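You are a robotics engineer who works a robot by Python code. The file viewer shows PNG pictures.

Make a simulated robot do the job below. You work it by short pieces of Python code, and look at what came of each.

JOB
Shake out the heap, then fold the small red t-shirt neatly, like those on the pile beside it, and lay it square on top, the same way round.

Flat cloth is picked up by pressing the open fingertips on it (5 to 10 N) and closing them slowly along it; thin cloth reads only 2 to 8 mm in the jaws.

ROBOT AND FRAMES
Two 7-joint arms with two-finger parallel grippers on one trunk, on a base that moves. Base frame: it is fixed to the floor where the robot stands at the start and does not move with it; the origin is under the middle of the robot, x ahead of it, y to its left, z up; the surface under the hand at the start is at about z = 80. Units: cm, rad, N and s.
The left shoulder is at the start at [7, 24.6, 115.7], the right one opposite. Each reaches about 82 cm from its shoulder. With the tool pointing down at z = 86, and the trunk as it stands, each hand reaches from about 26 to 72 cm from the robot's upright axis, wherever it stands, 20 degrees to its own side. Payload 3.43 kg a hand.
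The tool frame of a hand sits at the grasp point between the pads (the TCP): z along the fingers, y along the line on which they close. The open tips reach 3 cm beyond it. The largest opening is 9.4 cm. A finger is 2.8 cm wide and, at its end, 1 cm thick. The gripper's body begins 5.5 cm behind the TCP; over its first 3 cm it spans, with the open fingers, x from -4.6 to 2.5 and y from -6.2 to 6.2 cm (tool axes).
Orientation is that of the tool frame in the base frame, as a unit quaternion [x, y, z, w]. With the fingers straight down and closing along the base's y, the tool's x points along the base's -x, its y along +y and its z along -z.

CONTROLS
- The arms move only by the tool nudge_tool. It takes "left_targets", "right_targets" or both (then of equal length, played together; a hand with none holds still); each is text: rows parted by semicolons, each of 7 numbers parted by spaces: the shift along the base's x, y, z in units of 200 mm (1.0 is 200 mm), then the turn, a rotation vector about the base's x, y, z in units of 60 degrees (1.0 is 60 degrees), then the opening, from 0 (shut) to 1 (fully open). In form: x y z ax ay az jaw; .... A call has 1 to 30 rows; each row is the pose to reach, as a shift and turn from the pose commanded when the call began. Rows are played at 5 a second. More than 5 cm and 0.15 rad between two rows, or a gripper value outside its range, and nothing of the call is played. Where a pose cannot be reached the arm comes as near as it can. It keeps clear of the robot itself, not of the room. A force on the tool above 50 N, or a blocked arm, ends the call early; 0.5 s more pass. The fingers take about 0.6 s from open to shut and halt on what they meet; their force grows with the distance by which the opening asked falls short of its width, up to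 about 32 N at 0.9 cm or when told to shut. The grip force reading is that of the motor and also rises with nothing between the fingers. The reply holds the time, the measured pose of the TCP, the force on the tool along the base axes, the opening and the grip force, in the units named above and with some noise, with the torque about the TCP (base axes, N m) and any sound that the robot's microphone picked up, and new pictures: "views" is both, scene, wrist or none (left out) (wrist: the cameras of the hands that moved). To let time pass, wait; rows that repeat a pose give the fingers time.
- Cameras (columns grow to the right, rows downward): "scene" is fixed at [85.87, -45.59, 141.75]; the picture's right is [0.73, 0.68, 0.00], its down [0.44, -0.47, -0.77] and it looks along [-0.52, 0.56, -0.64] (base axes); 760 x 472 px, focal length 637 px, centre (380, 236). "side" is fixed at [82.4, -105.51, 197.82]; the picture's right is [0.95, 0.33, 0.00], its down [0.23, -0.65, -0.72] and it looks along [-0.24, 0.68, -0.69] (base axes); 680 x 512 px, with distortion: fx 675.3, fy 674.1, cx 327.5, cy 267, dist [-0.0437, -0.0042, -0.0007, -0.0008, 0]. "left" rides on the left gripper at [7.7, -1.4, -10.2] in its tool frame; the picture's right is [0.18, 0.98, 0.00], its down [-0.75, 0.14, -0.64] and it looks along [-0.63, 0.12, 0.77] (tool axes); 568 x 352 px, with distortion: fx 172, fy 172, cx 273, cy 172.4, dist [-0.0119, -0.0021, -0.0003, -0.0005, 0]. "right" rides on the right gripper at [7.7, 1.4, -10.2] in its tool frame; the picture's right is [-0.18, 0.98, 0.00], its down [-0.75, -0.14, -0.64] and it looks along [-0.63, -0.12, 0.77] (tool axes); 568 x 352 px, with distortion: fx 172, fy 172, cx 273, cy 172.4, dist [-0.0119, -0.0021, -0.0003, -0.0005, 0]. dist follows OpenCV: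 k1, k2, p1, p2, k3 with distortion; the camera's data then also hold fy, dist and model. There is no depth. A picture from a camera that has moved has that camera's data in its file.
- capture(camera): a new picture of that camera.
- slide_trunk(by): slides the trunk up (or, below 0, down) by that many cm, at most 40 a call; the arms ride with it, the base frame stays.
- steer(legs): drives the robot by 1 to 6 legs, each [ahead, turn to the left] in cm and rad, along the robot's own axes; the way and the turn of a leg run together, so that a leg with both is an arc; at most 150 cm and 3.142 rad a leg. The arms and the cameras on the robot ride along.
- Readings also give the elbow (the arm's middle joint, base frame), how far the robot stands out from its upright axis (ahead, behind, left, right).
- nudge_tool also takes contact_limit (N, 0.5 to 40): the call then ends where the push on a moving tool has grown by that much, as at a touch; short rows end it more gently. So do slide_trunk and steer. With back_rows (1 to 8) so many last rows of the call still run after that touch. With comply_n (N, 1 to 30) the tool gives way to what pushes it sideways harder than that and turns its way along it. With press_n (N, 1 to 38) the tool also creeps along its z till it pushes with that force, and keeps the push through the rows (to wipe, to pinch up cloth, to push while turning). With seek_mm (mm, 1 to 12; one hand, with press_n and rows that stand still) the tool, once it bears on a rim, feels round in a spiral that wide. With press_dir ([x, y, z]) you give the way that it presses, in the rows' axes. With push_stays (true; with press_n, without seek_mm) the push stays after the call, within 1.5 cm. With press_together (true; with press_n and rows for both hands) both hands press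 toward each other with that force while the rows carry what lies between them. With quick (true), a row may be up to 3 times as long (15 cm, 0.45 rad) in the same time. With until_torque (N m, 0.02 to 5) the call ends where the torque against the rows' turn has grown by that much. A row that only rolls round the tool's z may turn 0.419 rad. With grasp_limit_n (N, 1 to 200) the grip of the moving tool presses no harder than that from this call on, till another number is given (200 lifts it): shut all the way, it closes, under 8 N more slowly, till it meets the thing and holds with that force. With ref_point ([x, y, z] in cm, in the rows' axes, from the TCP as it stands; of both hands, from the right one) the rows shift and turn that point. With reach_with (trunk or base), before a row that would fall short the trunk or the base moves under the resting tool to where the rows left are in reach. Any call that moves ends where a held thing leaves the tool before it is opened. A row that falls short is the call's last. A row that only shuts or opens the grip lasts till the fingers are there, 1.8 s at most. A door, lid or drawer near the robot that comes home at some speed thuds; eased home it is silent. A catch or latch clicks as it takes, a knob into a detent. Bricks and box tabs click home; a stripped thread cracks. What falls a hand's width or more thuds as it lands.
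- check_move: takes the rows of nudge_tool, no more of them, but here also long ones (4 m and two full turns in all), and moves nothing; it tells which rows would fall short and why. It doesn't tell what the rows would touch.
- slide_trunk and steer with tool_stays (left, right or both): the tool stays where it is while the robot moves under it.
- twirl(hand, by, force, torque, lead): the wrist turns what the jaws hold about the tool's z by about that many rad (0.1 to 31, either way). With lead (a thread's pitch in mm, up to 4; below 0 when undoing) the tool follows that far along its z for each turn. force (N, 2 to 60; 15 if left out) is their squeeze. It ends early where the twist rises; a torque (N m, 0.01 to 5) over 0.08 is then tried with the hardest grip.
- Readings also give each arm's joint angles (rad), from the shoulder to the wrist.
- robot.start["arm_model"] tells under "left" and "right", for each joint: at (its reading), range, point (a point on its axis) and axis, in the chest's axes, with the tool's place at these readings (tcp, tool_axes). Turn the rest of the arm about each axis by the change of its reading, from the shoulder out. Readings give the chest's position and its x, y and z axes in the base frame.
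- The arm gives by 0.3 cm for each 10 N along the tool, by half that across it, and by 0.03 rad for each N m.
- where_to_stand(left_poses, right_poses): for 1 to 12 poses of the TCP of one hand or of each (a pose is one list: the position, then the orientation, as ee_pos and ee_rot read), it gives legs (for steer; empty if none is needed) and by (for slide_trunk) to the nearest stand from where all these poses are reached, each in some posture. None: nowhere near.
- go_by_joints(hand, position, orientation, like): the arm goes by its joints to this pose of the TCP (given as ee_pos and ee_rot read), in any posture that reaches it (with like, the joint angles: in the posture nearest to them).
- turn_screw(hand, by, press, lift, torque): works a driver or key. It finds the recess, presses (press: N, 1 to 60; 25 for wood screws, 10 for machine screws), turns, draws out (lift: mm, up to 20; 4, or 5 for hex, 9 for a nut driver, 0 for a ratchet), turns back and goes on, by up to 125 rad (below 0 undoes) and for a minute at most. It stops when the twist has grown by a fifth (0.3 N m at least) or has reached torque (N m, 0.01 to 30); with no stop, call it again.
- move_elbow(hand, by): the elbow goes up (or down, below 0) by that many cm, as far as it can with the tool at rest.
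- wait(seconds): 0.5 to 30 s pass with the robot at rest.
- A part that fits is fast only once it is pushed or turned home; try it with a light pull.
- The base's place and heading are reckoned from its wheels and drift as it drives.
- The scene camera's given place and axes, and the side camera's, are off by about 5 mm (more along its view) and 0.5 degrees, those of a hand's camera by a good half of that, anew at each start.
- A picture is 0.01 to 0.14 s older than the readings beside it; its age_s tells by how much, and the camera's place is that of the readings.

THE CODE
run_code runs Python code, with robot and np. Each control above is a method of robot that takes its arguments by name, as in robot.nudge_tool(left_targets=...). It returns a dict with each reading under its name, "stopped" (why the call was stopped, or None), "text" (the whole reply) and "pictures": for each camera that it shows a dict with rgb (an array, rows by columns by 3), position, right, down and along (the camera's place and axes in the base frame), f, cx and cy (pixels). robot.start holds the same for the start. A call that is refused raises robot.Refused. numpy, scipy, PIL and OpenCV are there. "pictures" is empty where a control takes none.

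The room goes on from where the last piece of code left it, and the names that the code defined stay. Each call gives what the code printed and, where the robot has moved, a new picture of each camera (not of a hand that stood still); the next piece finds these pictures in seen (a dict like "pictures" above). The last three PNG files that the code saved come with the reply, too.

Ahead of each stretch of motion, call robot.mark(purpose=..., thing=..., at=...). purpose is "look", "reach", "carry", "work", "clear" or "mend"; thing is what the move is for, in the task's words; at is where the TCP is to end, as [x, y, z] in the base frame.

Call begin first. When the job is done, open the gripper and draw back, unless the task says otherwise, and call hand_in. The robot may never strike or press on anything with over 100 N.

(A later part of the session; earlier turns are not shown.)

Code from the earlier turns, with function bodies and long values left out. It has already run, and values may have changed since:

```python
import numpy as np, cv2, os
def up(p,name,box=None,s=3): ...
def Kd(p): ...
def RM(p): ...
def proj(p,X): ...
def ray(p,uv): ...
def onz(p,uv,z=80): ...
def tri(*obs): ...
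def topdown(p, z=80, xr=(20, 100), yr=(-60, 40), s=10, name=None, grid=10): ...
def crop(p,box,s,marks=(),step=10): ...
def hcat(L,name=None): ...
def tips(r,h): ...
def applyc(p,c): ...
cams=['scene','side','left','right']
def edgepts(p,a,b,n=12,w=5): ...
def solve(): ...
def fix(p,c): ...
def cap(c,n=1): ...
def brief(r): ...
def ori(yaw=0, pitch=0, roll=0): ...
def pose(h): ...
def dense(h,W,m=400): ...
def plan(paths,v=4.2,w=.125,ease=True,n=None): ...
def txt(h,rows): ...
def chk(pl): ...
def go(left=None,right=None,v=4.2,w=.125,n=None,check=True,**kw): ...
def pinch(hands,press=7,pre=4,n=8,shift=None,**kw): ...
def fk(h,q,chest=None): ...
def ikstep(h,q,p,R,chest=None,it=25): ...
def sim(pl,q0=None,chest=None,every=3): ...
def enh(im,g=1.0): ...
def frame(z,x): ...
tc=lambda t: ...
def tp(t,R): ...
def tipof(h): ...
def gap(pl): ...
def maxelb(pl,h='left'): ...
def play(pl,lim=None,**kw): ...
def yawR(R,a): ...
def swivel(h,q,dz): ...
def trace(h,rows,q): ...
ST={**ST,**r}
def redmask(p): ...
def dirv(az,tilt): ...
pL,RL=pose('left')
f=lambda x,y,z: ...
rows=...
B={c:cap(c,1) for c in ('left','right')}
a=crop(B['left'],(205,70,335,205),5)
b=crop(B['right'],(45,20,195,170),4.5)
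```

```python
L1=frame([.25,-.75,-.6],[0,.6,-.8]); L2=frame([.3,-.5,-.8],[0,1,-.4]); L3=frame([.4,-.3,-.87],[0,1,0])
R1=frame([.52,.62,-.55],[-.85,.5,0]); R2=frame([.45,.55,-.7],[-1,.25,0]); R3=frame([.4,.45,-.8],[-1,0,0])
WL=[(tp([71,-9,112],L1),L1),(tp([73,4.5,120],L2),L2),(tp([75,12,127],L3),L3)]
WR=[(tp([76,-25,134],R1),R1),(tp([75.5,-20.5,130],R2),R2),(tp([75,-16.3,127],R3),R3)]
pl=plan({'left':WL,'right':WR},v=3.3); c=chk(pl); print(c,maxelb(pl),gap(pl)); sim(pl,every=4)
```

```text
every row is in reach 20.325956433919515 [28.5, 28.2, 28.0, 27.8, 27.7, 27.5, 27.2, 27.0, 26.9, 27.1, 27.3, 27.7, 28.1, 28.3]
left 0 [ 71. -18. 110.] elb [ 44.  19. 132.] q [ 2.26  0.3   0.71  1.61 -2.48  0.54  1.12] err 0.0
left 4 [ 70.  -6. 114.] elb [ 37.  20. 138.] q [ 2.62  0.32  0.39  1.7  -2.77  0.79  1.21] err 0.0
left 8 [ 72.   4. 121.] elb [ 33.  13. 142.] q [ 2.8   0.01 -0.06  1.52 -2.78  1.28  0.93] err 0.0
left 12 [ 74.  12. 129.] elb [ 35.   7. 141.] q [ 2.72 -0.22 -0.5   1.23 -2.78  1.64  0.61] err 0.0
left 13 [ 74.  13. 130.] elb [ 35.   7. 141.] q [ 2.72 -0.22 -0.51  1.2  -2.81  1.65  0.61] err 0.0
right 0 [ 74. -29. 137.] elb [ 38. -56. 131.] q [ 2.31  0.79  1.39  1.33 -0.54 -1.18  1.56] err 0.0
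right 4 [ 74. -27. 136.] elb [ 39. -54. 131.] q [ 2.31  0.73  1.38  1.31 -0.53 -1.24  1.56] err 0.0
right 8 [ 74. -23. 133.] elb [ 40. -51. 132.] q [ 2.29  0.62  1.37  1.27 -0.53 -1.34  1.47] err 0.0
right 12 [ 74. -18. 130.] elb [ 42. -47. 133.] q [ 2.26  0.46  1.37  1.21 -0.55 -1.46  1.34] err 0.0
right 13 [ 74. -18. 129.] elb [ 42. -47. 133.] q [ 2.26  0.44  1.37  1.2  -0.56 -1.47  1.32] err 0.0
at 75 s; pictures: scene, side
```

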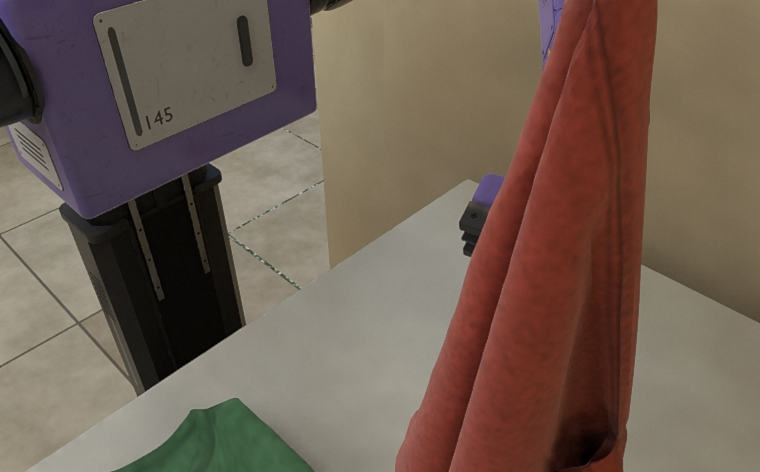

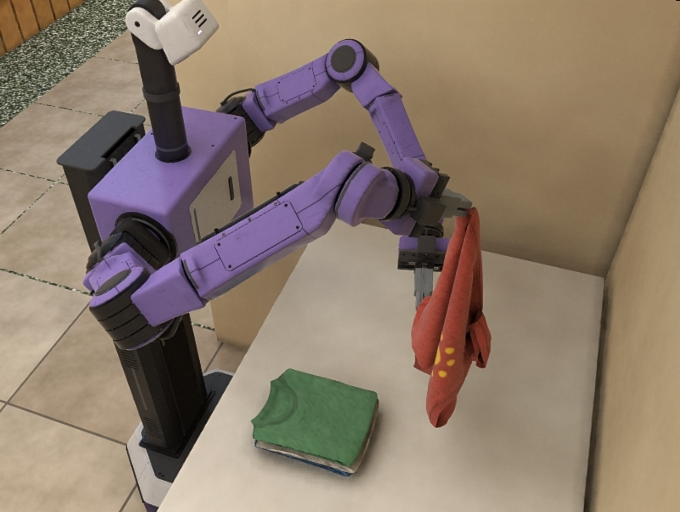

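```python
for L1,L2,L3 in [(frame(dirv(-38,32),[0,0,-1]),frame(dirv(-30,52),[-.4,.5,-.5]),frame([.4,-.25,-.87],[-.3,1,0])),
                 (frame(dirv(-45,35),[0,0,-1]),frame(dirv(-45,52),[-.3,.6,-.5]),frame([.4,-.3,-.87],[0,1,0])),
                 (frame(dirv(-50,40),[0,0,-1]),frame(dirv(-55,56),[-.3,.6,-.5]),frame([.35,-.3,-.87],[0,1,0]))]:
    WL=[(tp([73,-12,111.5],L1),L1),(tp([74,3,119.5],L2),L2),(tp([75,12,127],L3),L3)]
    pl=plan({'left':WL,'right':WR},v=3.3); print(maxelb(pl),max(gap(pl))); sim({'left':pl['left']},every=2)
```

```text
22.194522963350785 28.6
left 0 [ 71. -19. 109.] elb [ 45.  19. 131.] q [ 2.22  0.31  0.76  1.63 -2.39  0.43  1.12] err 0.0
left 2 [ 71. -16. 110.] elb [ 42.  21. 133.] q [ 2.33  0.39  0.76  1.79 -2.22  0.12  1.23] err 0.0
left 4 [ 71. -13. 112.] elb [ 40.  22. 136.] q [ 2.46  0.42  0.73  1.9  -2.06 -0.13  1.37] err 0.0
left 6 [ 71.  -9. 114.] elb [ 32.  12. 142.] q [ 2.83  0.04  0.35  1.93 -1.76  0.21  1.31] err 0.0
left 8 [ 72.  -3. 117.] elb [ 30.  13. 143.] q [ 2.91  0.05  0.23  1.85 -2.63  0.44  1.96] err 0.0
left 10 [ 72.   3. 121.] elb [ 30.   5. 142.] q [ 2.91 -0.28 -0.14  1.67 -2.48  0.97  1.6 ] err 0.6
left 12 [ 73.   7. 124.] elb [ 31.   6. 142.] q [ 2.89 -0.24 -0.25  1.54 -2.67  1.19  1.41] err 0.0
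left 14 [ 73.  11. 128.] elb [ 33.   7. 142.] q [ 2.8  -0.23 -0.39  1.33 -2.8   1.45  1.12] err 0.0
left 16 [ 74.  13. 130.] elb [ 35.   6. 141.] q [ 2.71 -0.25 -0.54  1.2  -2.81  1.64  0.9 ] err 0.0
19.597640156863868 28.4
left 0 [ 71. -19. 109.] elb [ 44.  19. 132.] q [ 2.24  0.3   0.74  1.62 -2.41  0.45  1.14] err 0.0
left 2 [ 71. -15. 111.] elb [ 41.  20. 135.] q [ 2.43  0.32  0.65  1.77 -2.28  0.24  1.31] err 0.0
left 4 [ 71. -11. 113.] elb [ 36.  17. 140.] q [ 2.66  0.21  0.48  1.86 -2.18  0.18  1.52] err 0.0
left 6 [ 72.  -6. 115.] elb [ 32.  13. 142.] q [ 2.83  0.04  0.24  1.83 -2.35  0.51  1.59] err 0.0
left 8 [ 72.   0. 119.] elb [ 31.  12. 143.] q [ 2.88  0.    0.08  1.71 -2.61  0.82  1.57] err 0.0
left 10 [ 73.   5. 122.] elb [ 32.  10. 143.] q [ 2.87 -0.08 -0.09  1.55 -2.74  1.12  1.41] err 0.0
left 12 [ 73.   9. 125.] elb [ 33.   8. 142.] q [ 2.82 -0.17 -0.29  1.42 -2.74  1.38  1.06] err 0.0
left 14 [ 74.  12. 128.] elb [ 35.   7. 141.] q [ 2.73 -0.24 -0.49  1.27 -2.74  1.6   0.72] err 0.0
left 16 [ 74.  13. 130.] elb [ 35.   7. 141.] q [ 2.71 -0.22 -0.52  1.2  -2.8   1.65  0.6 ] err 0.0
18.599187872471273 28.4
left 0 [ 71. -19. 110.] elb [ 44.  19. 132.] q [ 2.26  0.29  0.72  1.62 -2.42  0.47  1.16] err 0.0
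left 2 [ 71. -15. 111.] elb [ 40.  17. 137.] q [ 2.51  0.23  0.55  1.73 -2.36  0.38  1.4 ] err 0.0
left 4 [ 72. -10. 114.] elb [ 35.  12. 141.] q [ 2.74  0.04  0.34  1.78 -2.37  0.46  1.66] err 0.0
left 6 [ 72.  -4. 117.] elb [ 33.  12. 142.] q [ 2.81  0.01  0.18  1.69 -2.61  0.78  1.64] err 0.0
left 8 [ 73.   2. 120.] elb [ 33.  11. 142.] q [ 2.81 -0.06 -0.02  1.54 -2.74  1.14  1.49] err 0.0
left 10 [ 73.   6. 123.] elb [ 34.   8. 141.] q [ 2.76 -0.18 -0.27  1.38 -2.75  1.46  1.19] err 0.0
left 12 [ 74.  10. 126.] elb [ 36.   6. 140.] q [ 2.69 -0.25 -0.48  1.25 -2.75  1.67  0.84] err 0.0
left 14 [ 74.  12. 129.] elb [ 36.   7. 140.] q [ 2.66 -0.24 -0.58  1.15 -2.79  1.76  0.6 ] err 0.0
left 15 [ 74.  13. 130.] elb [ 37.   7. 140.] q [ 2.65 -0.24 -0.61  1.13 -2.79  1.78  0.55] err 0.0
at 75 s; pictures: none, as the robot has not moved
```

```python
for L0,L1,L2,L3 in [(frame(dirv(-35,30),[0,0,-1]),frame(dirv(-10,55),[-.5,.2,-.5]),frame([.45,-.1,-.87],[-.7,.7,0]),frame([.4,-.2,-.89],[-.4,1,0])),
                 (frame(dirv(-30,36),[0,0,-1]),frame(dirv(-15,60),[-.5,.3,-.5]),frame([.4,-.1,-.9],[-.7,.7,0]),frame([.35,-.15,-.92],[-.5,1,0]))]:
    WL=[(tp([73,-17,109.5],L0),L0),(tp([74,-7,113.5],L1),L1),(tp([74.5,4,120],L2),L2),(tp([75,12,127],L3),L3)]
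    R0_=frame([.55,.64,-.52],[-.83,.54,0])
    WR=[(tp([76,-26.3,135],R0_),R0_),(tp([76,-24,133],R1),R1),(tp([75.5,-20.5,130],R2),R2),(tp([75,-16.3,127],R3),R3)]
    pl=plan({'left':WL,'right':WR},v=3.3); print(chk(pl),maxelb(pl),max(gap(pl))); sim({'left':pl['left']},every=2)
```

```text
every row is in reach 28.691523404940234 28.7
left 0 [ 71. -20. 109.] elb [ 45.  19. 131.] q [ 2.21  0.3   0.77  1.62 -2.38  0.41  1.12] err 0.0
left 2 [ 71. -19. 110.] elb [ 44.  21. 131.] q [ 2.21  0.39  0.88  1.76 -2.18  0.    1.18] err 0.0
left 4 [ 71. -17. 110.] elb [ 44.  23. 129.] q [ 2.16  0.48  1.04  1.86 -2.11 -0.42  1.36] err 0.0
left 6 [ 71. -15. 111.] elb [ 43.  22. 132.] q [ 2.24  0.45  1.03  1.9  -1.93 -0.67  1.51] err 0.0
left 8 [ 71. -12. 113.] elb [ 41.  21. 134.] q [ 2.37  0.41  0.98  1.81 -1.4  -0.83  1.26] err 0.0
left 10 [ 72.  -7. 116.] elb [ 40.  21. 135.] q [ 2.42  0.39  0.98  1.67 -1.02 -1.12  1.13] err 0.0
left 12 [ 73.  -2. 118.] elb [ 40.  24. 135.] q [ 2.41  0.51  1.03  1.61 -0.89 -1.28  0.81] err 0.0
left 14 [ 73.   3. 122.] elb [ 39.  26. 134.] q [ 2.4   0.61  1.09  1.53 -0.78 -1.46  0.47] err 0.0
left 16 [ 73.   8. 125.] elb [ 38.  28. 133.] q [ 2.39  0.68  1.15  1.41 -0.67 -1.62  0.15] err 0.0
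left 18 [ 74.  12. 129.] elb [ 38.  29. 132.] q [ 2.37  0.7   1.22  1.24 -0.55 -1.78 -0.13] err 0.0
left 19 [ 74.  13. 130.] elb [ 38.  29. 132.] q [ 2.37  0.69  1.23  1.19 -0.52 -1.82 -0.18] err 0.0
every row is in reach 26.527819060607825 28.7
left 0 [ 71. -20. 109.] elb [ 45.  19. 131.] q [ 2.22  0.29  0.76  1.62 -2.39  0.42  1.13] err 0.0
left 2 [ 71. -19. 110.] elb [ 44.  19. 133.] q [ 2.28  0.32  0.81  1.74 -2.18  0.06  1.25] err 0.0
left 4 [ 71. -18. 110.] elb [ 43.  19. 134.] q [ 2.34  0.32  0.85  1.82 -2.01 -0.27  1.41] err 0.0
left 6 [ 71. -16. 111.] elb [ 41.  17. 137.] q [ 2.45  0.25  0.83  1.85 -1.8  -0.49  1.56] err 0.0
left 8 [ 72. -12. 113.] elb [ 40.  18. 137.] q [ 2.49  0.28  0.85  1.74 -1.11 -0.73  1.02] err 0.0
left 10 [ 73.  -6. 116.] elb [ 40.  20. 137.] q [ 2.47  0.34  0.9   1.56 -0.75 -1.14  0.79] err 0.0
left 12 [ 73.  -1. 119.] elb [ 39.  23. 136.] q [ 2.47  0.47  0.94  1.51 -0.67 -1.32  0.53] err 0.0
left 14 [ 73.   5. 123.] elb [ 38.  25. 135.] q [ 2.47  0.56  0.98  1.41 -0.57 -1.52  0.27] err 0.0
left 16 [ 74.  10. 127.] elb [ 38.  27. 134.] q [ 2.46  0.6   1.04  1.24 -0.46 -1.72  0.01] err 0.0
left 18 [ 74.  12. 130.] elb [ 38.  26. 134.] q [ 2.44  0.6   1.07  1.11 -0.39 -1.85 -0.12] err 0.0
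at 75 s; pictures: scene, side
```

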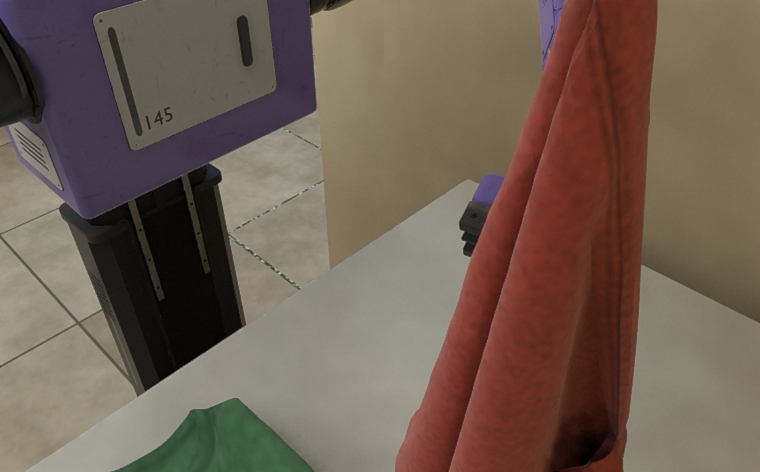

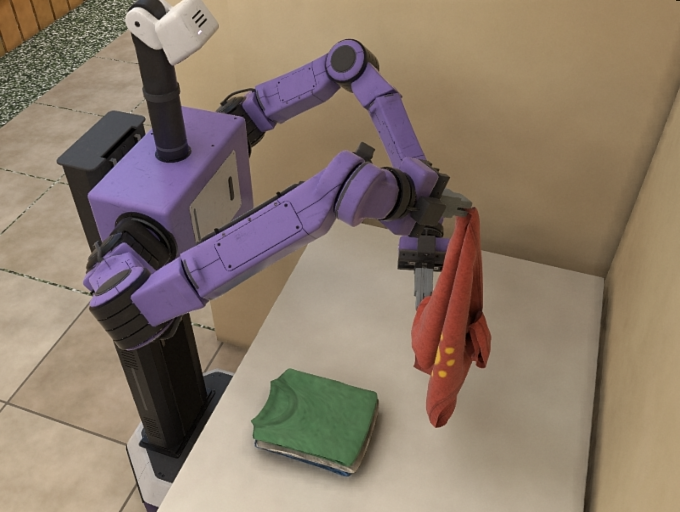

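```python
WL=[(tp([73,-17,109.5],L0),L0),(tp([74,-8,113.5],L1),L1),(tp([74.5,2.5,120],L2),L2),(tp([75,10,127],L3),L3)]
WR=[(tp([76,-26.3,135],R0_),R0_),(tp([76,-24.5,133],R1),R1),(tp([75.5,-22,130],R2),R2),(tp([75,-18.3,127],R3),R3)]
pl=plan({'left':WL,'right':WR},v=3.3); print(maxelb(pl),max(gap(pl)),len(pl['left']))
robot.mark(purpose='work',thing='stretch the hem of the red t-shirt between the hands',at=list(WL[-1][0]))
r=play(pl)
```

```text
25.690287596426906 28.7 19
t 79.5 stopped None
left [73.87, 10.49, 129.76] [0.531, 0.824, 0.036, 0.193] F [0.2, 0.5, -0.8] w 0.2 gf 32.4 elb [38.4, 25.4, 134.8] q [2.459, 0.56, 1.049, 1.122, -0.38, -1.819, -0.105]
right [73.8, -19.64, 129.36] [0.052, 0.947, 0.25, 0.195] F [1.5, -0.9, -1.9] w 0.28 gf 14.4 elb [42.1, -48.0, 132.2] q [2.25, 0.485, 1.389, 1.22, -0.56, -1.499, 1.316]
[13.95, -12.49, 0.0] [63.0, 27.0, 46.0, 43.0] [13.83, -12.46, 115.66]
["left joints allow a turn about the tool's z of: [3.665, -3.665]", "right joints allow a turn about the tool's z of: [2.443, -4.712]"]
at 80 s; pictures: scene, right, left, side
```

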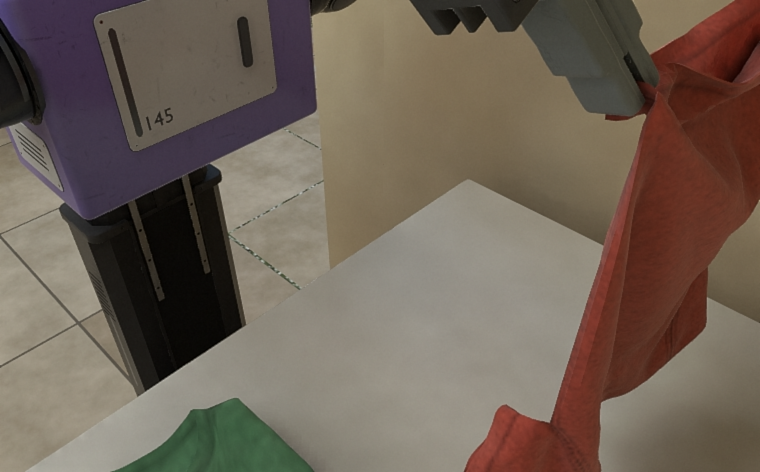

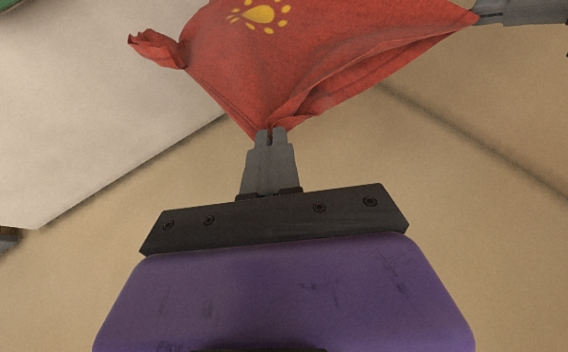

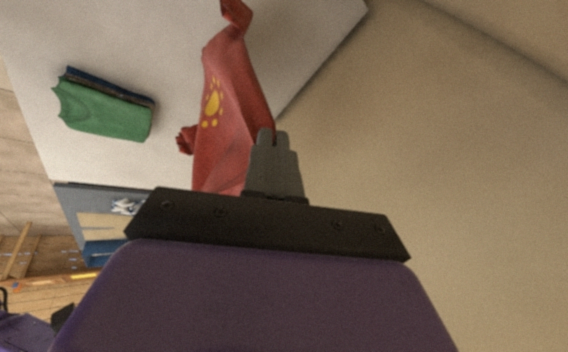

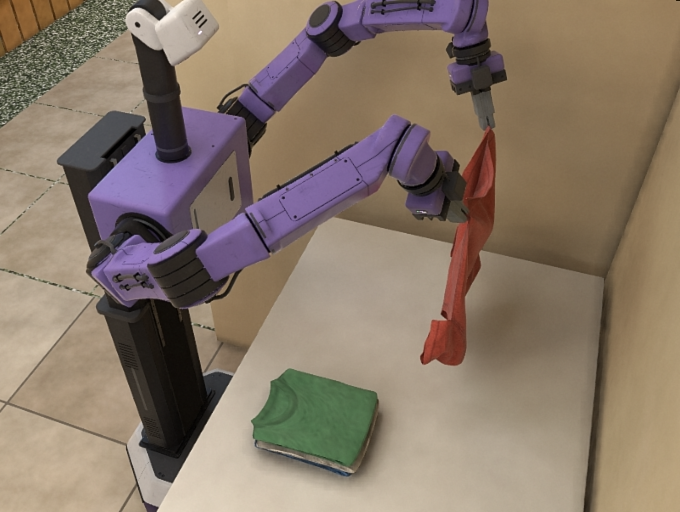

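```python
B={c:cap(c,1) for c in cams}
hcat([crop(B['right'],(110,0,510,160),3,step=20),crop(B['left'],(160,0,310,200),3,step=20)],'a.png')
hcat([crop(B['side'],(400,110,510,380),3.5,step=20),crop(B['scene'],(450,0,760,472),2,step=20)],'b.png');
```

```text
at 82 s; pictures: a.png, b.png
```

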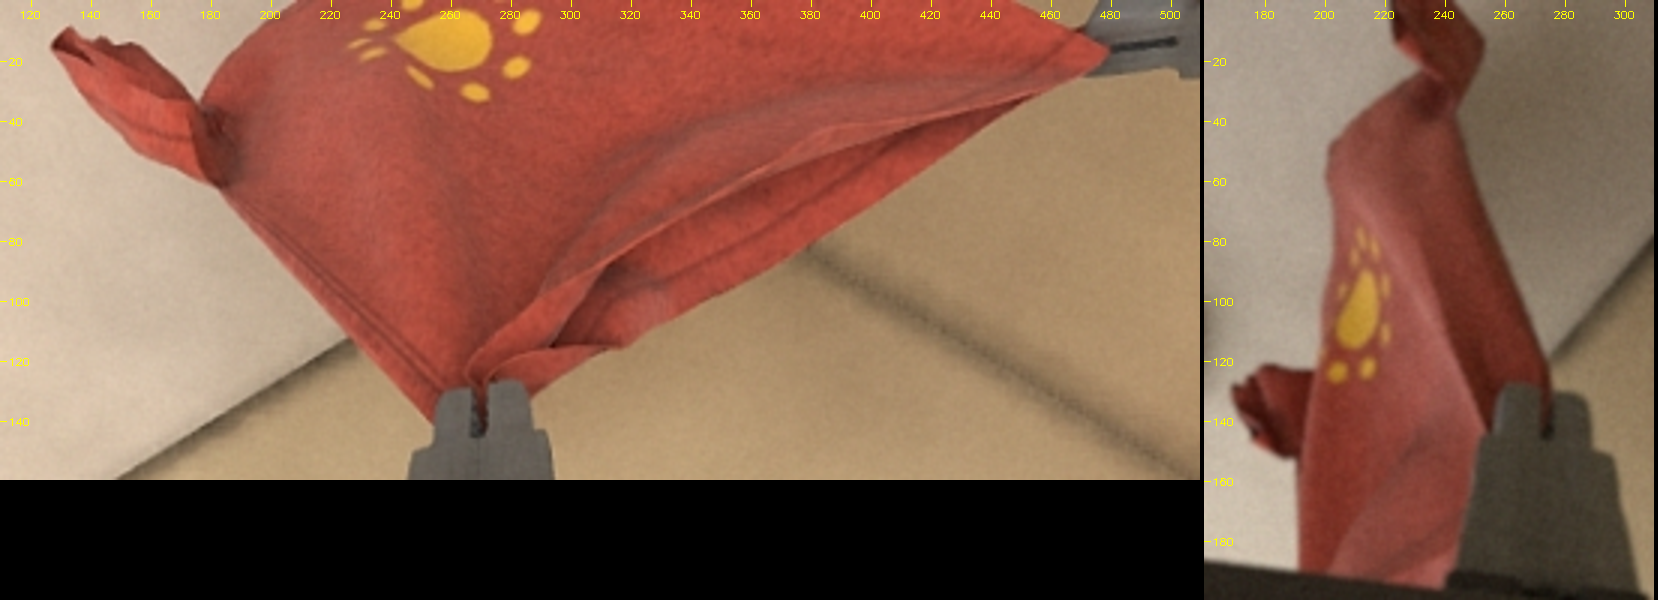

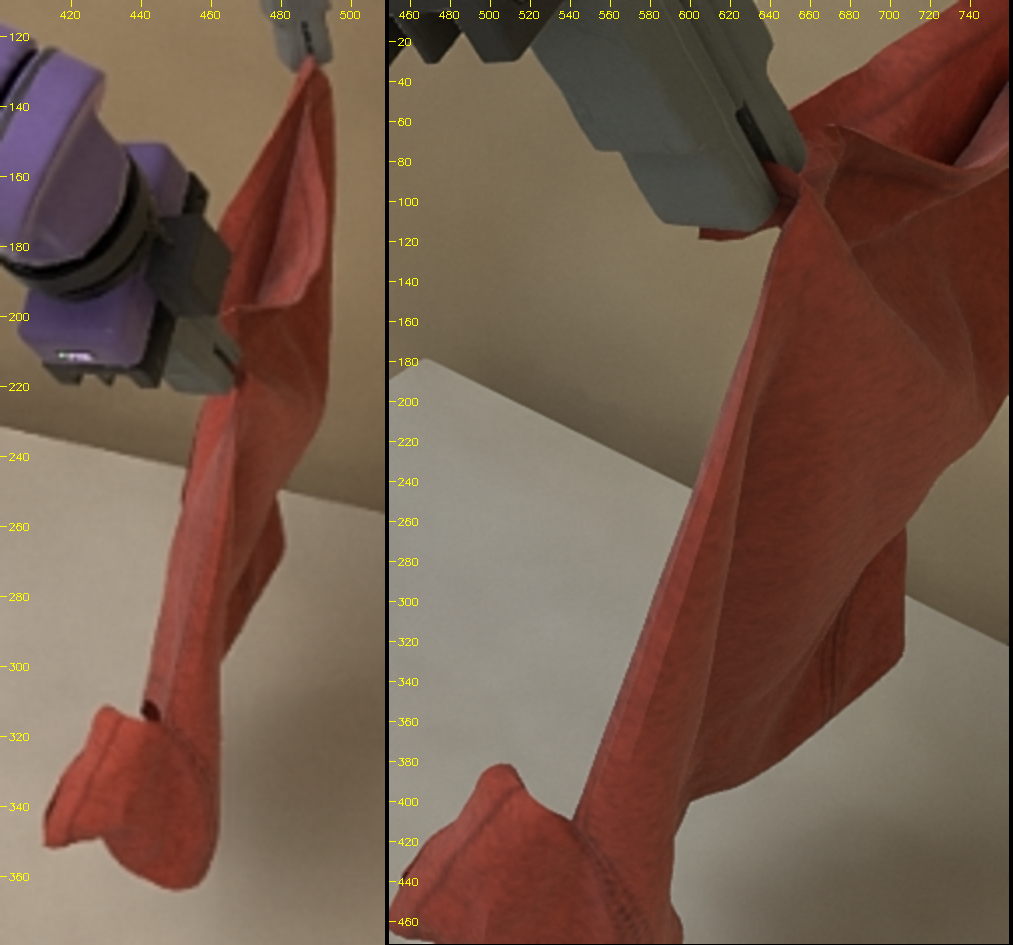

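```python
pL,RL=pose('left');pR,RR=pose('right')
robot.mark(purpose='work',thing='shake out the red t-shirt',at=list(pL+[2,.5,0]))
seq=[([0,0,1],.5),([0,0,2],1),([3,0,-5],1),([3,0,-5],1),([-1,0,2],1),([-1,0,2],1),([3,0,-5],1),([3,0,-5],1),([1,0,0],1),([1.5,0,1],1),([2,0,.5],1),([2,0,0],1)]
pl={'left':[(pL+np.array(d_)+[0,.5*k,0],RL,0.) for d_,k in seq],'right':[(pR+np.array(d_)+[0,-1.1*k,0],RR,0.) for d_,k in seq]}
print(maxelb(pl),gap(pl))
r=play(pl,quick=True,lim=27.5)
r=robot.wait(seconds=1.5); ST={**ST,**r}
```

```text
25.596416913519235 [29.1, 29.9, 29.9, 29.9, 29.9, 29.9, 29.9, 29.9, 29.9, 29.9, 29.9, 29.9]
t 86.2 stopped None
left [75.74, 10.97, 129.87] [0.531, 0.824, 0.036, 0.193] F [0.1, 0.2, -0.9] w 0.2 gf 32.0 elb [39.7, 24.0, 134.5] q [2.409, 0.51, 1.058, 1.004, -0.372, -1.838, -0.15]
right [75.61, -20.72, 129.5] [0.052, 0.947, 0.247, 0.198] F [0.8, -0.7, -1.5] w 0.28 gf 14.7 elb [42.6, -47.3, 132.2] q [2.238, 0.456, 1.368, 1.131, -0.536, -1.515, 1.253]
[13.95, -12.49, 0.0] [65.0, 27.0, 44.0, 42.0] [13.84, -12.47, 115.75]
["left joints allow a turn about the tool's z of: [3.491, -3.665]", "right joints allow a turn about the tool's z of: [2.443, -4.712]"]
at 88 s; pictures: scene, right, left, side
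```

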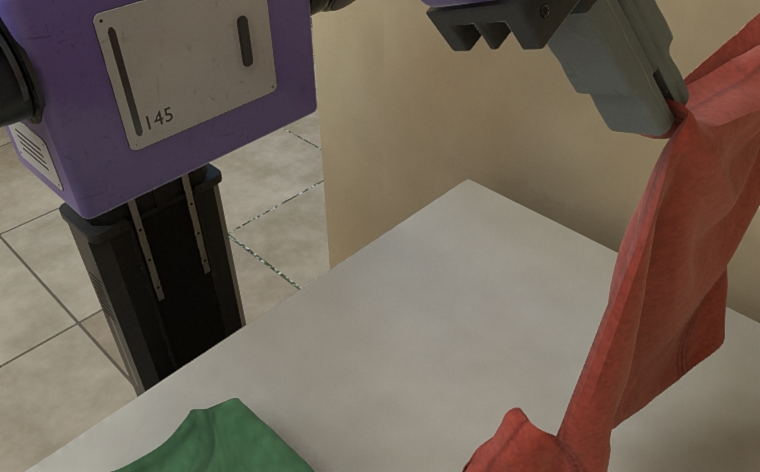

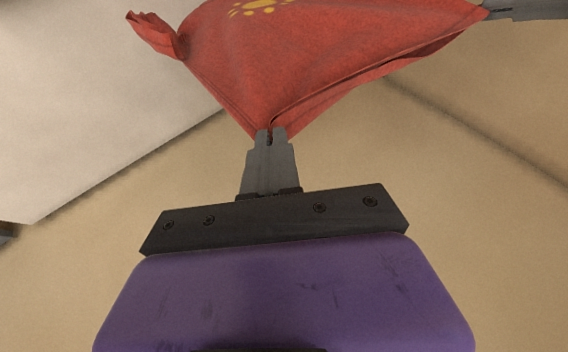

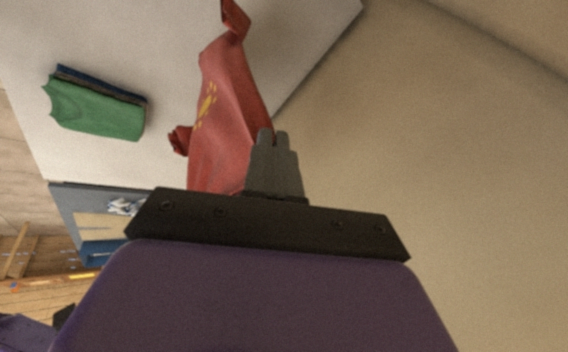

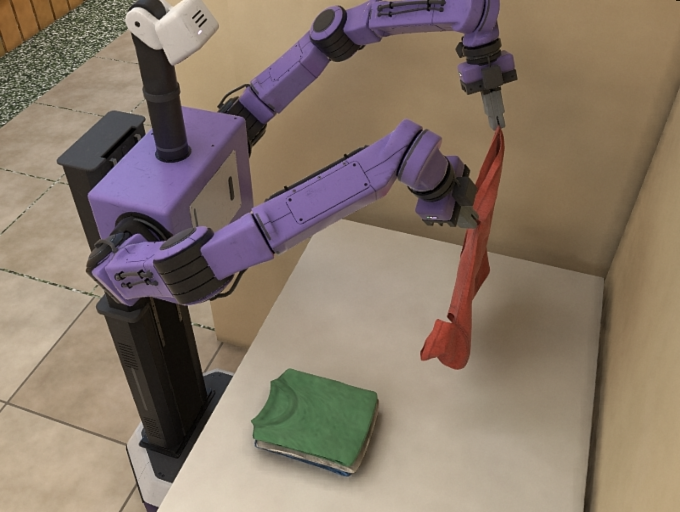

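```python
B={c:cap(c,1) for c in cams}
print('R sleeve',tri((B['side'],(421,357)),(B['right'],(127,14)),(B['left'],(168,138))))
print('R armpit',tri((B['side'],(450,320)),(B['right'],(183,60))))
def lay(xe=39.5,yc=-1.,pe=-.25):
    C=[([85,-4.8,123.5],.62),([83.5,-4.3,119],.55),([72,-2.5,107],.35),([58,yc,93.5],.1),([46.5,yc,84],pe*.6),([xe,yc,81.2],pe)]
    WL=[];WR=[]
    for i,(c,px) in enumerate(C):
        k=i/(len(C)-1)
        L=frame([px,-.15-.1*k,-.9],[-.5+.1*k,1,0]); R=frame([px,.45-.15*k,-.85],[-1,-.0*k,0])
        WL.append((tp(np.array(c)+[0,15,0],L),L,0)); WR.append((tp(np.array(c)-[0,15,0],R),R,0))
    return plan({'left':WL,'right':WR},v=3.0)
pl=lay(); print(chk(pl),maxelb(pl),len(pl['left'])); sim(pl,every=3)
```

```text
R sleeve (array([ 72.82, -24.62,  97.3 ]), [0.19, 0.26, 0.18])
R armpit (array([ 77.04, -21.58, 105.99]), [0.35, 0.35])
every row is in reach 41.14206895200865 25
left 0 [ 78.  11. 130.] elb [ 41.  23. 134.] q [ 2.35  0.46  1.07  0.91 -0.42 -1.78 -0.22] err 0.0
left 3 [ 83.  11. 124.] elb [ 42.  24. 132.] q [ 2.27  0.52  1.06  1.03 -0.69 -1.4  -0.38] err 0.0
left 6 [ 79.  12. 117.] elb [ 40.  29. 130.] q [ 2.3   0.71  0.99  1.37 -0.75 -1.32 -0.3 ] err 0.0
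left 9 [ 72.  13. 111.] elb [ 36.  34. 128.] q [ 2.36  0.91  0.9   1.7  -0.83 -1.29 -0.19] err 0.0
left 12 [ 66.  14. 104.] elb [ 33.  37. 126.] q [ 2.38  1.07  0.81  1.92 -0.88 -1.3  -0.13] err 0.0
left 15 [59. 15. 98.] elb [ 30.  39. 122.] q [ 2.38  1.23  0.7   2.1  -0.95 -1.32 -0.08] err 0.0
left 18 [53. 15. 92.] elb [ 29.  40. 120.] q [ 2.32  1.34  0.6   2.21 -1.01 -1.34 -0.06] err 0.0
left 21 [46. 15. 86.] elb [ 27.  41. 117.] q [ 2.25  1.44  0.48  2.29 -1.07 -1.37 -0.05] err 0.0
left 24 [40. 15. 84.] elb [ 22.  41. 113.] q [ 2.22  1.63  0.41  2.38 -1.15 -1.49 -0.02] err 0.0
right 0 [ 78. -21. 129.] elb [ 44. -46. 132.] q [ 2.2   0.4   1.37  1.02 -0.56 -1.5   1.2 ] err 0.0
right 3 [ 83. -21. 124.] elb [ 45. -45. 130.] q [ 2.11  0.37  1.31  1.   -0.75 -1.28  1.11] err 0.0
right 6 [ 79. -20. 117.] elb [ 44. -48. 129.] q [ 2.11  0.5   1.24  1.33 -0.83 -1.17  1.21] err 0.0
right 9 [ 72. -19. 110.] elb [ 43. -51. 128.] q [ 2.13  0.61  1.17  1.66 -0.91 -1.09  1.34] err 0.0
right 12 [ 66. -18. 104.] elb [ 43. -53. 127.] q [ 2.1   0.66  1.11  1.87 -0.97 -1.02  1.42] err 0.0
right 15 [ 59. -17.  98.] elb [ 43. -53. 126.] q [ 2.05  0.68  1.05  2.04 -1.06 -0.94  1.48] err 0.0
right 18 [ 53. -17.  92.] elb [ 44. -53. 123.] q [ 1.96  0.67  0.98  2.14 -1.11 -0.88  1.5 ] err 0.0
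right 21 [ 46. -17.  86.] elb [ 45. -52. 121.] q [ 1.85  0.63  0.91  2.2  -1.16 -0.83  1.51] err 0.0
right 24 [ 40. -17.  84.] elb [ 46. -51. 120.] q [ 1.8   0.58  0.86  2.28 -1.24 -0.78  1.6 ] err 0.0
at 89 s; pictures: scene, side
```

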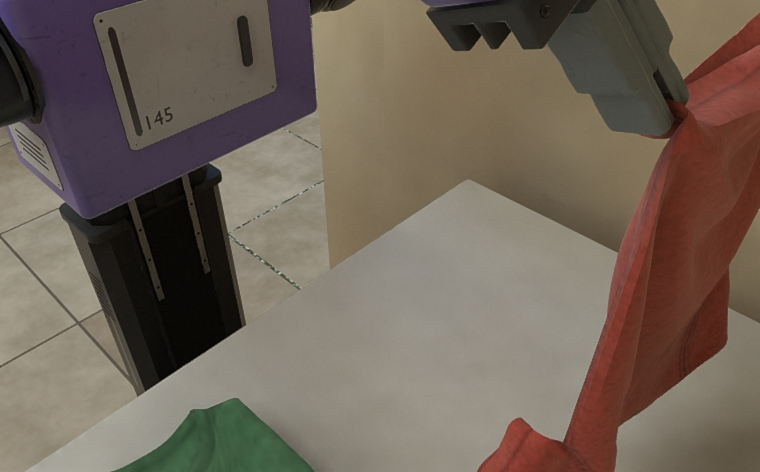

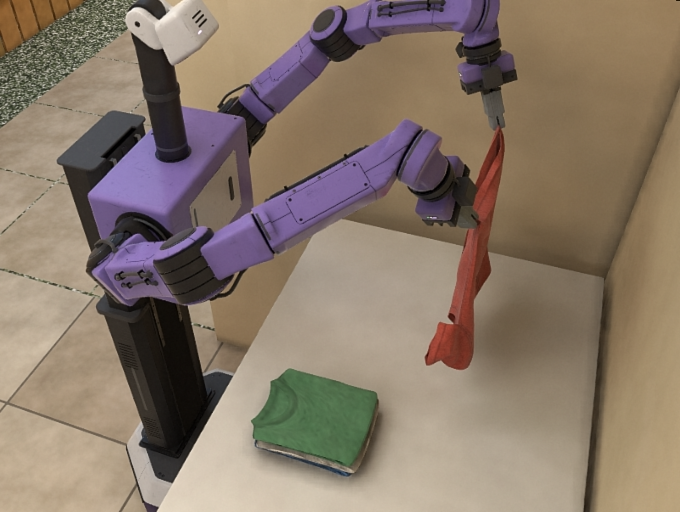

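```python
def onx(p,uv,x):
    v=ray(p,uv);o=p['position'];return (o+v*(x-o[0])/v[0]).round(1)
print('L shoulder?',onx(B['scene'],(690,370),78),onx(B['scene'],(727,345),78),'R',[ (y,(B['side']['position']+ray(B['side'],(462,368))*(y+105.5)/ray(B['side'],(462,368))[1]).round(1)) for y in(-22,-20,-18)])
def lay(xe=39.5,yc=-1.,pe=-.25,ly=(-.1,-.05),lx=(-.5,-.5)):
    C=[([85,-4.8,123],.62),([83.5,-4.3,117],.55),([72,-2.5,105],.35),([58,yc,92],.1),([46.5,yc,83.5],pe*.6),([xe,yc,81.2],pe)]
    WL=[];WR=[]
    for i,(c,px) in enumerate(C):
        k=i/(len(C)-1)
        L=frame([px,ly[0]*(1-k)+ly[1]*k,-.9],[lx[0]*(1-k)+lx[1]*k,1,0]); R=frame([px,.45-.15*k,-.85],[-1,-.0*k,0])
        WL.append((tp(np.array(c)+[0,15,0],L),L,0)); WR.append((tp(np.array(c)-[0,15,0],R),R,0))
    return plan({'left':WL,'right':WR},v=3.0)
for dz in (3,4,5,6):
    q0=swivel('left',ST['left_joint angles'],dz)
    for ly in [(-.15,-.2),(-.1,0)]:
        pl=lay(ly=ly); E,er,Q=trace('left',pl['left'],q0); print(dz,fk('left',q0)[2][3].round(1),ly,'max',E[:,1].max().round(1),E[-1].round(0),round(er,1),Q[-1].round(2))
```

```text
L shoulder? [78.  25.3 69.2] [78.  62.1 43.1] R [(-22, array([ 80.7, -21.8,  93.4])), (-20, array([ 80.6, -19.8,  91. ])), (-18, array([ 80.6, -17.8,  88.5]))]
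3 [ 37.8  21.5 137.5] (-0.15, -0.2) max 33.0 [ 35.  33. 130.] 0.0 [ 2.53  0.8  -0.09  2.39 -0.88 -0.67 -0.35]
3 [ 37.8  21.5 137.5] (-0.1, 0) max 27.9 [ 40.  26. 133.] 0.0 [ 2.44  0.48  0.04  2.42 -0.93 -0.6  -0.13]
4 [ 37.2  20.1 138.5] (-0.15, -0.2) max 29.1 [ 37.  29. 133.] 0.0 [ 2.5   0.61 -0.12  2.39 -0.66 -0.52 -0.59]
4 [ 37.2  20.1 138.5] (-0.1, 0) max 24.0 [ 41.  21. 135.] 0.0 [ 2.44  0.3  -0.    2.42 -0.68 -0.45 -0.39]
5 [ 36.6  18.1 139.5] (-0.15, -0.2) max 25.5 [ 39.  26. 134.] 0.0 [ 2.48  0.46 -0.14  2.39 -0.36 -0.43 -0.89]
5 [ 36.6  18.1 139.5] (-0.1, 0) max 19.9 [ 42.  17. 136.] 0.0 [ 2.44  0.16 -0.03  2.42 -0.36 -0.36 -0.7 ]
6 [ 36.1  14.  140.5] (-0.15, -0.2) max 20.5 [ 41.  21. 135.] 0.0 [ 2.45  0.28 -0.17  2.39  0.19 -0.39 -1.38]
6 [ 36.1  14.  140.5] (-0.1, 0) max 13.6 [ 42.  12. 136.] 0.0 [ 2.43 -0.   -0.07  2.42  0.19 -0.33 -1.2 ]
at 89 s; pictures: none, as the robot has not moved
```

```python
robot.mark(purpose='work',thing='lay the red t-shirt flat, face down',at=[40,14,84])
r=robot.move_elbow(hand='left',by=5.3); ST={**ST,**r}; print(r['left_elbow'])
pl=lay(ly=(-.1,0),xe=40,yc=-.8); c=chk(pl); print(c,maxelb(pl),len(pl['left']))
if 'every row' in c: r=play(pl)
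```

```text
[36.9, 19.0, 139.0]
every row is in reach 21.80574607108564 25
t 98.0 stopped None
left [40.83, 14.18, 84.04] [0.527, 0.839, -0.073, -0.115] F [0.2, -0.7, 2.5] w 0.2 gf 32.2 elb [41.4, 18.3, 135.4] q [2.438, 0.211, -0.028, 2.398, -0.447, -0.403, -0.613]
right [40.97, -16.79, 83.84] [-0.02, 0.976, 0.167, -0.135] F [-0.9, 0.3, 0.2] w 0.28 gf 14.2 elb [46.1, -51.2, 119.1] q [1.78, 0.585, 0.885, 2.25, -1.215, -0.806, 1.587]
[13.95, -12.49, 0.0] [40.0, 27.0, 36.0, 46.0] [13.83, -12.48, 115.68]
["left joints allow a turn about the tool's z of: [3.316, -3.316]", "right joints allow a turn about the tool's z of: [3.491, -4.712]"]
at 98 s; pictures: scene, right, left, side
```

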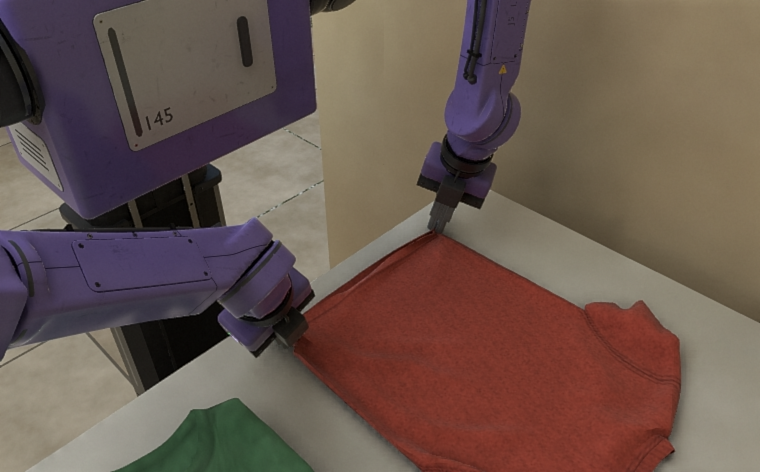

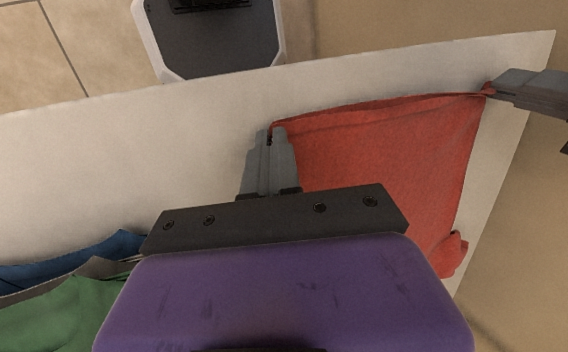

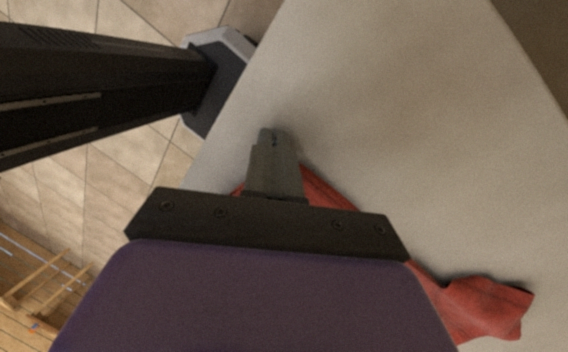

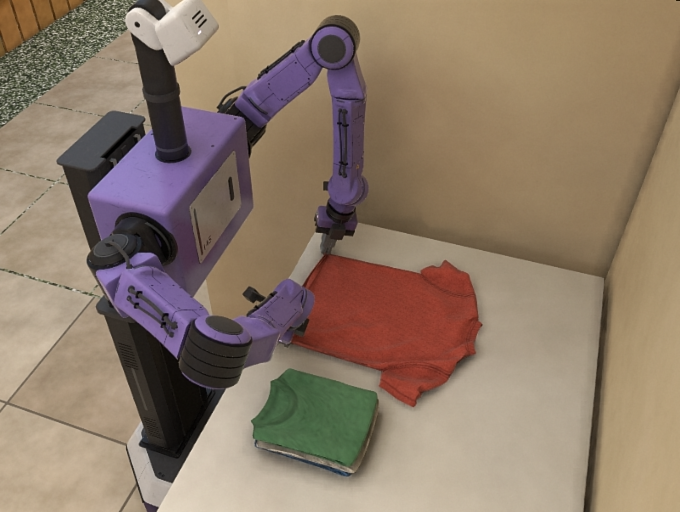

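```python
B={c:cap(c,3) for c in cams}
hcat([topdown(B['side'],80.3,(33,87),(-32,30),14,grid=5),topdown(B['scene'],80.3,(33,87),(-32,30),14,grid=5)],'a.png')
hcat([crop(B['scene'],(560,280,720,472),4,step=20),crop(B['side'],(360,240,500,420),5,step=20)],'b.png');
print(tipof('left'),tipof('right'))
```

```text
[40.02042915 14.17614879 81.15130129] [ 40.15866168 -15.82737201  81.11693601]
at 98 s; pictures: a.png, b.png
```

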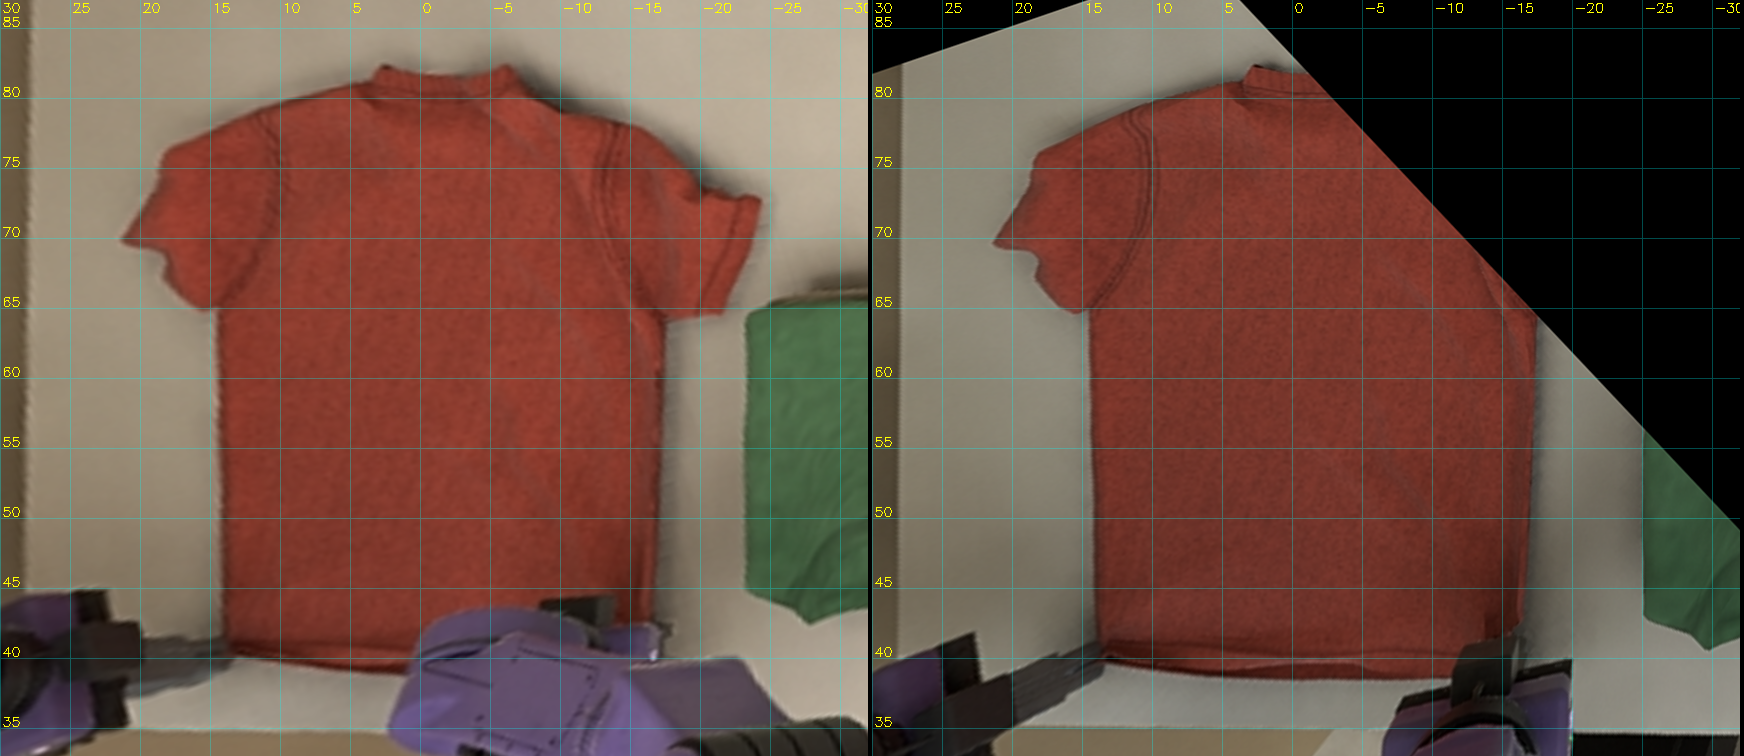

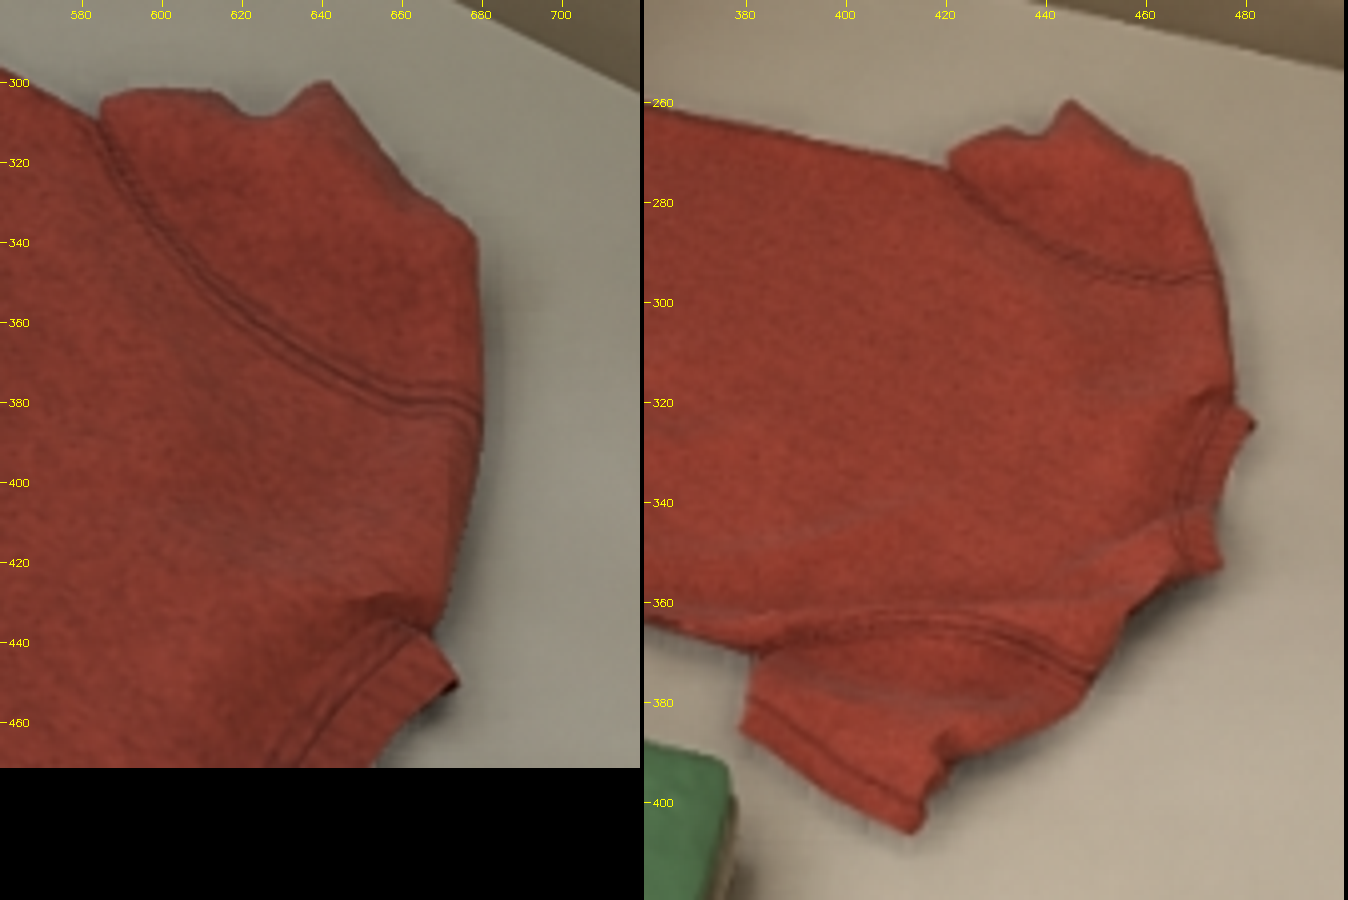

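```python
pL,RL=pose('left')
Ls=ori(0,11,-3)
print(Ls.as_matrix()[:,1])
W=[(pL+[0,0,-.3],RL,.05),(pL+[-.2,.1,-.3],RL,.27),(pL+[-.3,.5,4],RL,.3),([52,4,93],ori(-25,0),.4),([67,-19,91],ori(0,9,-2),.43),(tp([70.6,-22.8,83.2],Ls),Ls,.43)]
pl=plan({'left':W}); print(chk(pl),maxelb(pl)); sim(pl)
```

```text
[ 0.00998617  0.99862953 -0.0513744 ]
every row is in reach 22.80805175090592
left 0 [41. 14. 84.] elb [ 42.  18. 135.] q [ 2.43  0.21 -0.03  2.4  -0.45 -0.39 -0.61] err 0.0
left 3 [42. 14. 90.] elb [ 35.  23. 139.] q [ 2.7   0.38  0.    2.45 -0.52 -0.66 -0.25] err 0.9
left 6 [49.  8. 93.] elb [ 35.  18. 140.] q [ 2.71  0.22  0.21  2.36 -0.38 -0.6   0.15] err 0.0
left 9 [55. -0. 93.] elb [ 38.  11. 139.] q [ 2.61 -0.02  0.36  2.12 -0.2  -0.59  0.43] err 0.0
left 12 [ 62. -11.  92.] elb [ 41.   3. 135.] q [ 2.44 -0.28  0.45  1.71 -0.02 -0.69  0.7 ] err 0.0
left 15 [ 68. -20.  90.] elb [ 46.   2. 126.] q [ 2.06 -0.31  0.62  1.21 -0.41 -0.94  1.23] err 0.0
left 17 [ 70. -23.  86.] elb [ 47.   1. 121.] q [ 1.85 -0.34  0.66  0.99 -0.56 -0.99  1.27] err 0.0
at 98 s; pictures: scene, side
```

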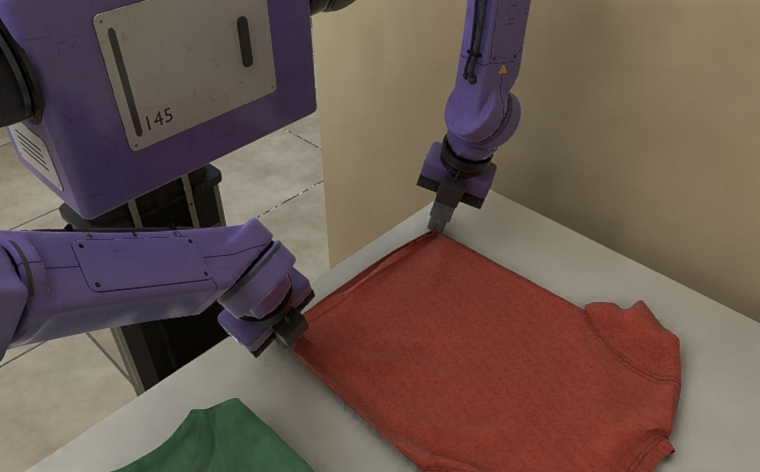

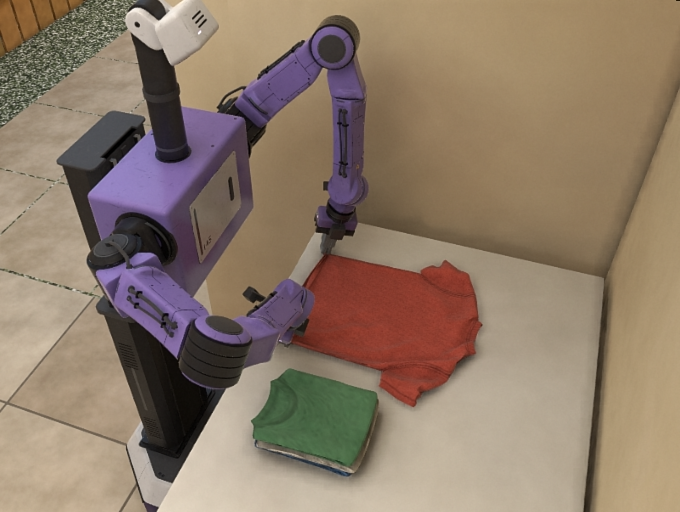

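```python
best=None
for pit in (0,3,6,9,11):
    Ls=ori(0,pit,2.5)
    W=[(pL+[0,0,-.3],RL,.05),(pL+[-.1,.1,-.3],RL,.27),(pL+[0,.5,3],RL,.3),([52,4,92],ori(-25,0),.4),([67,-19,91],ori(0,pit,2),.43),(tp([70.5,-22.8,83.2],Ls),Ls,.43)]
    pl=plan({'left':W+[(tp([70.5,-22.8,79.5],Ls),Ls,.43)]}); E,er,Q=trace('left',pl['left'],np.array(ST['left_joint angles'])); print(pit,chk(pl)[:150],Q[-1].round(2),E[-1].round(0))
```

```text
0 left hand would fall short: row 18, 19 (row 18: the arm would meet the robot's body; short by 2.1 cm and 0.0 rad; the last pose is in reach with the t [ 1.29 -0.35  1.57  0.47 -1.3  -1.68  1.36] [ 46.  -1. 108.]
3 every row is in reach [ 1.29 -0.35  1.55  0.5  -1.34 -1.65  1.38] [ 46.  -1. 108.]
6 every row is in reach [ 1.5  -0.35  0.99  0.64 -0.87 -1.39  1.37] [ 47.  -0. 112.]
9 every row is in reach [ 1.59 -0.35  0.87  0.74 -0.82 -1.27  1.39] [ 47.   0. 114.]
11 every row is in reach [ 1.62 -0.35  0.82  0.8  -0.83 -1.21  1.42] [ 47.   0. 115.]
at 98 s; pictures: scene, side
```

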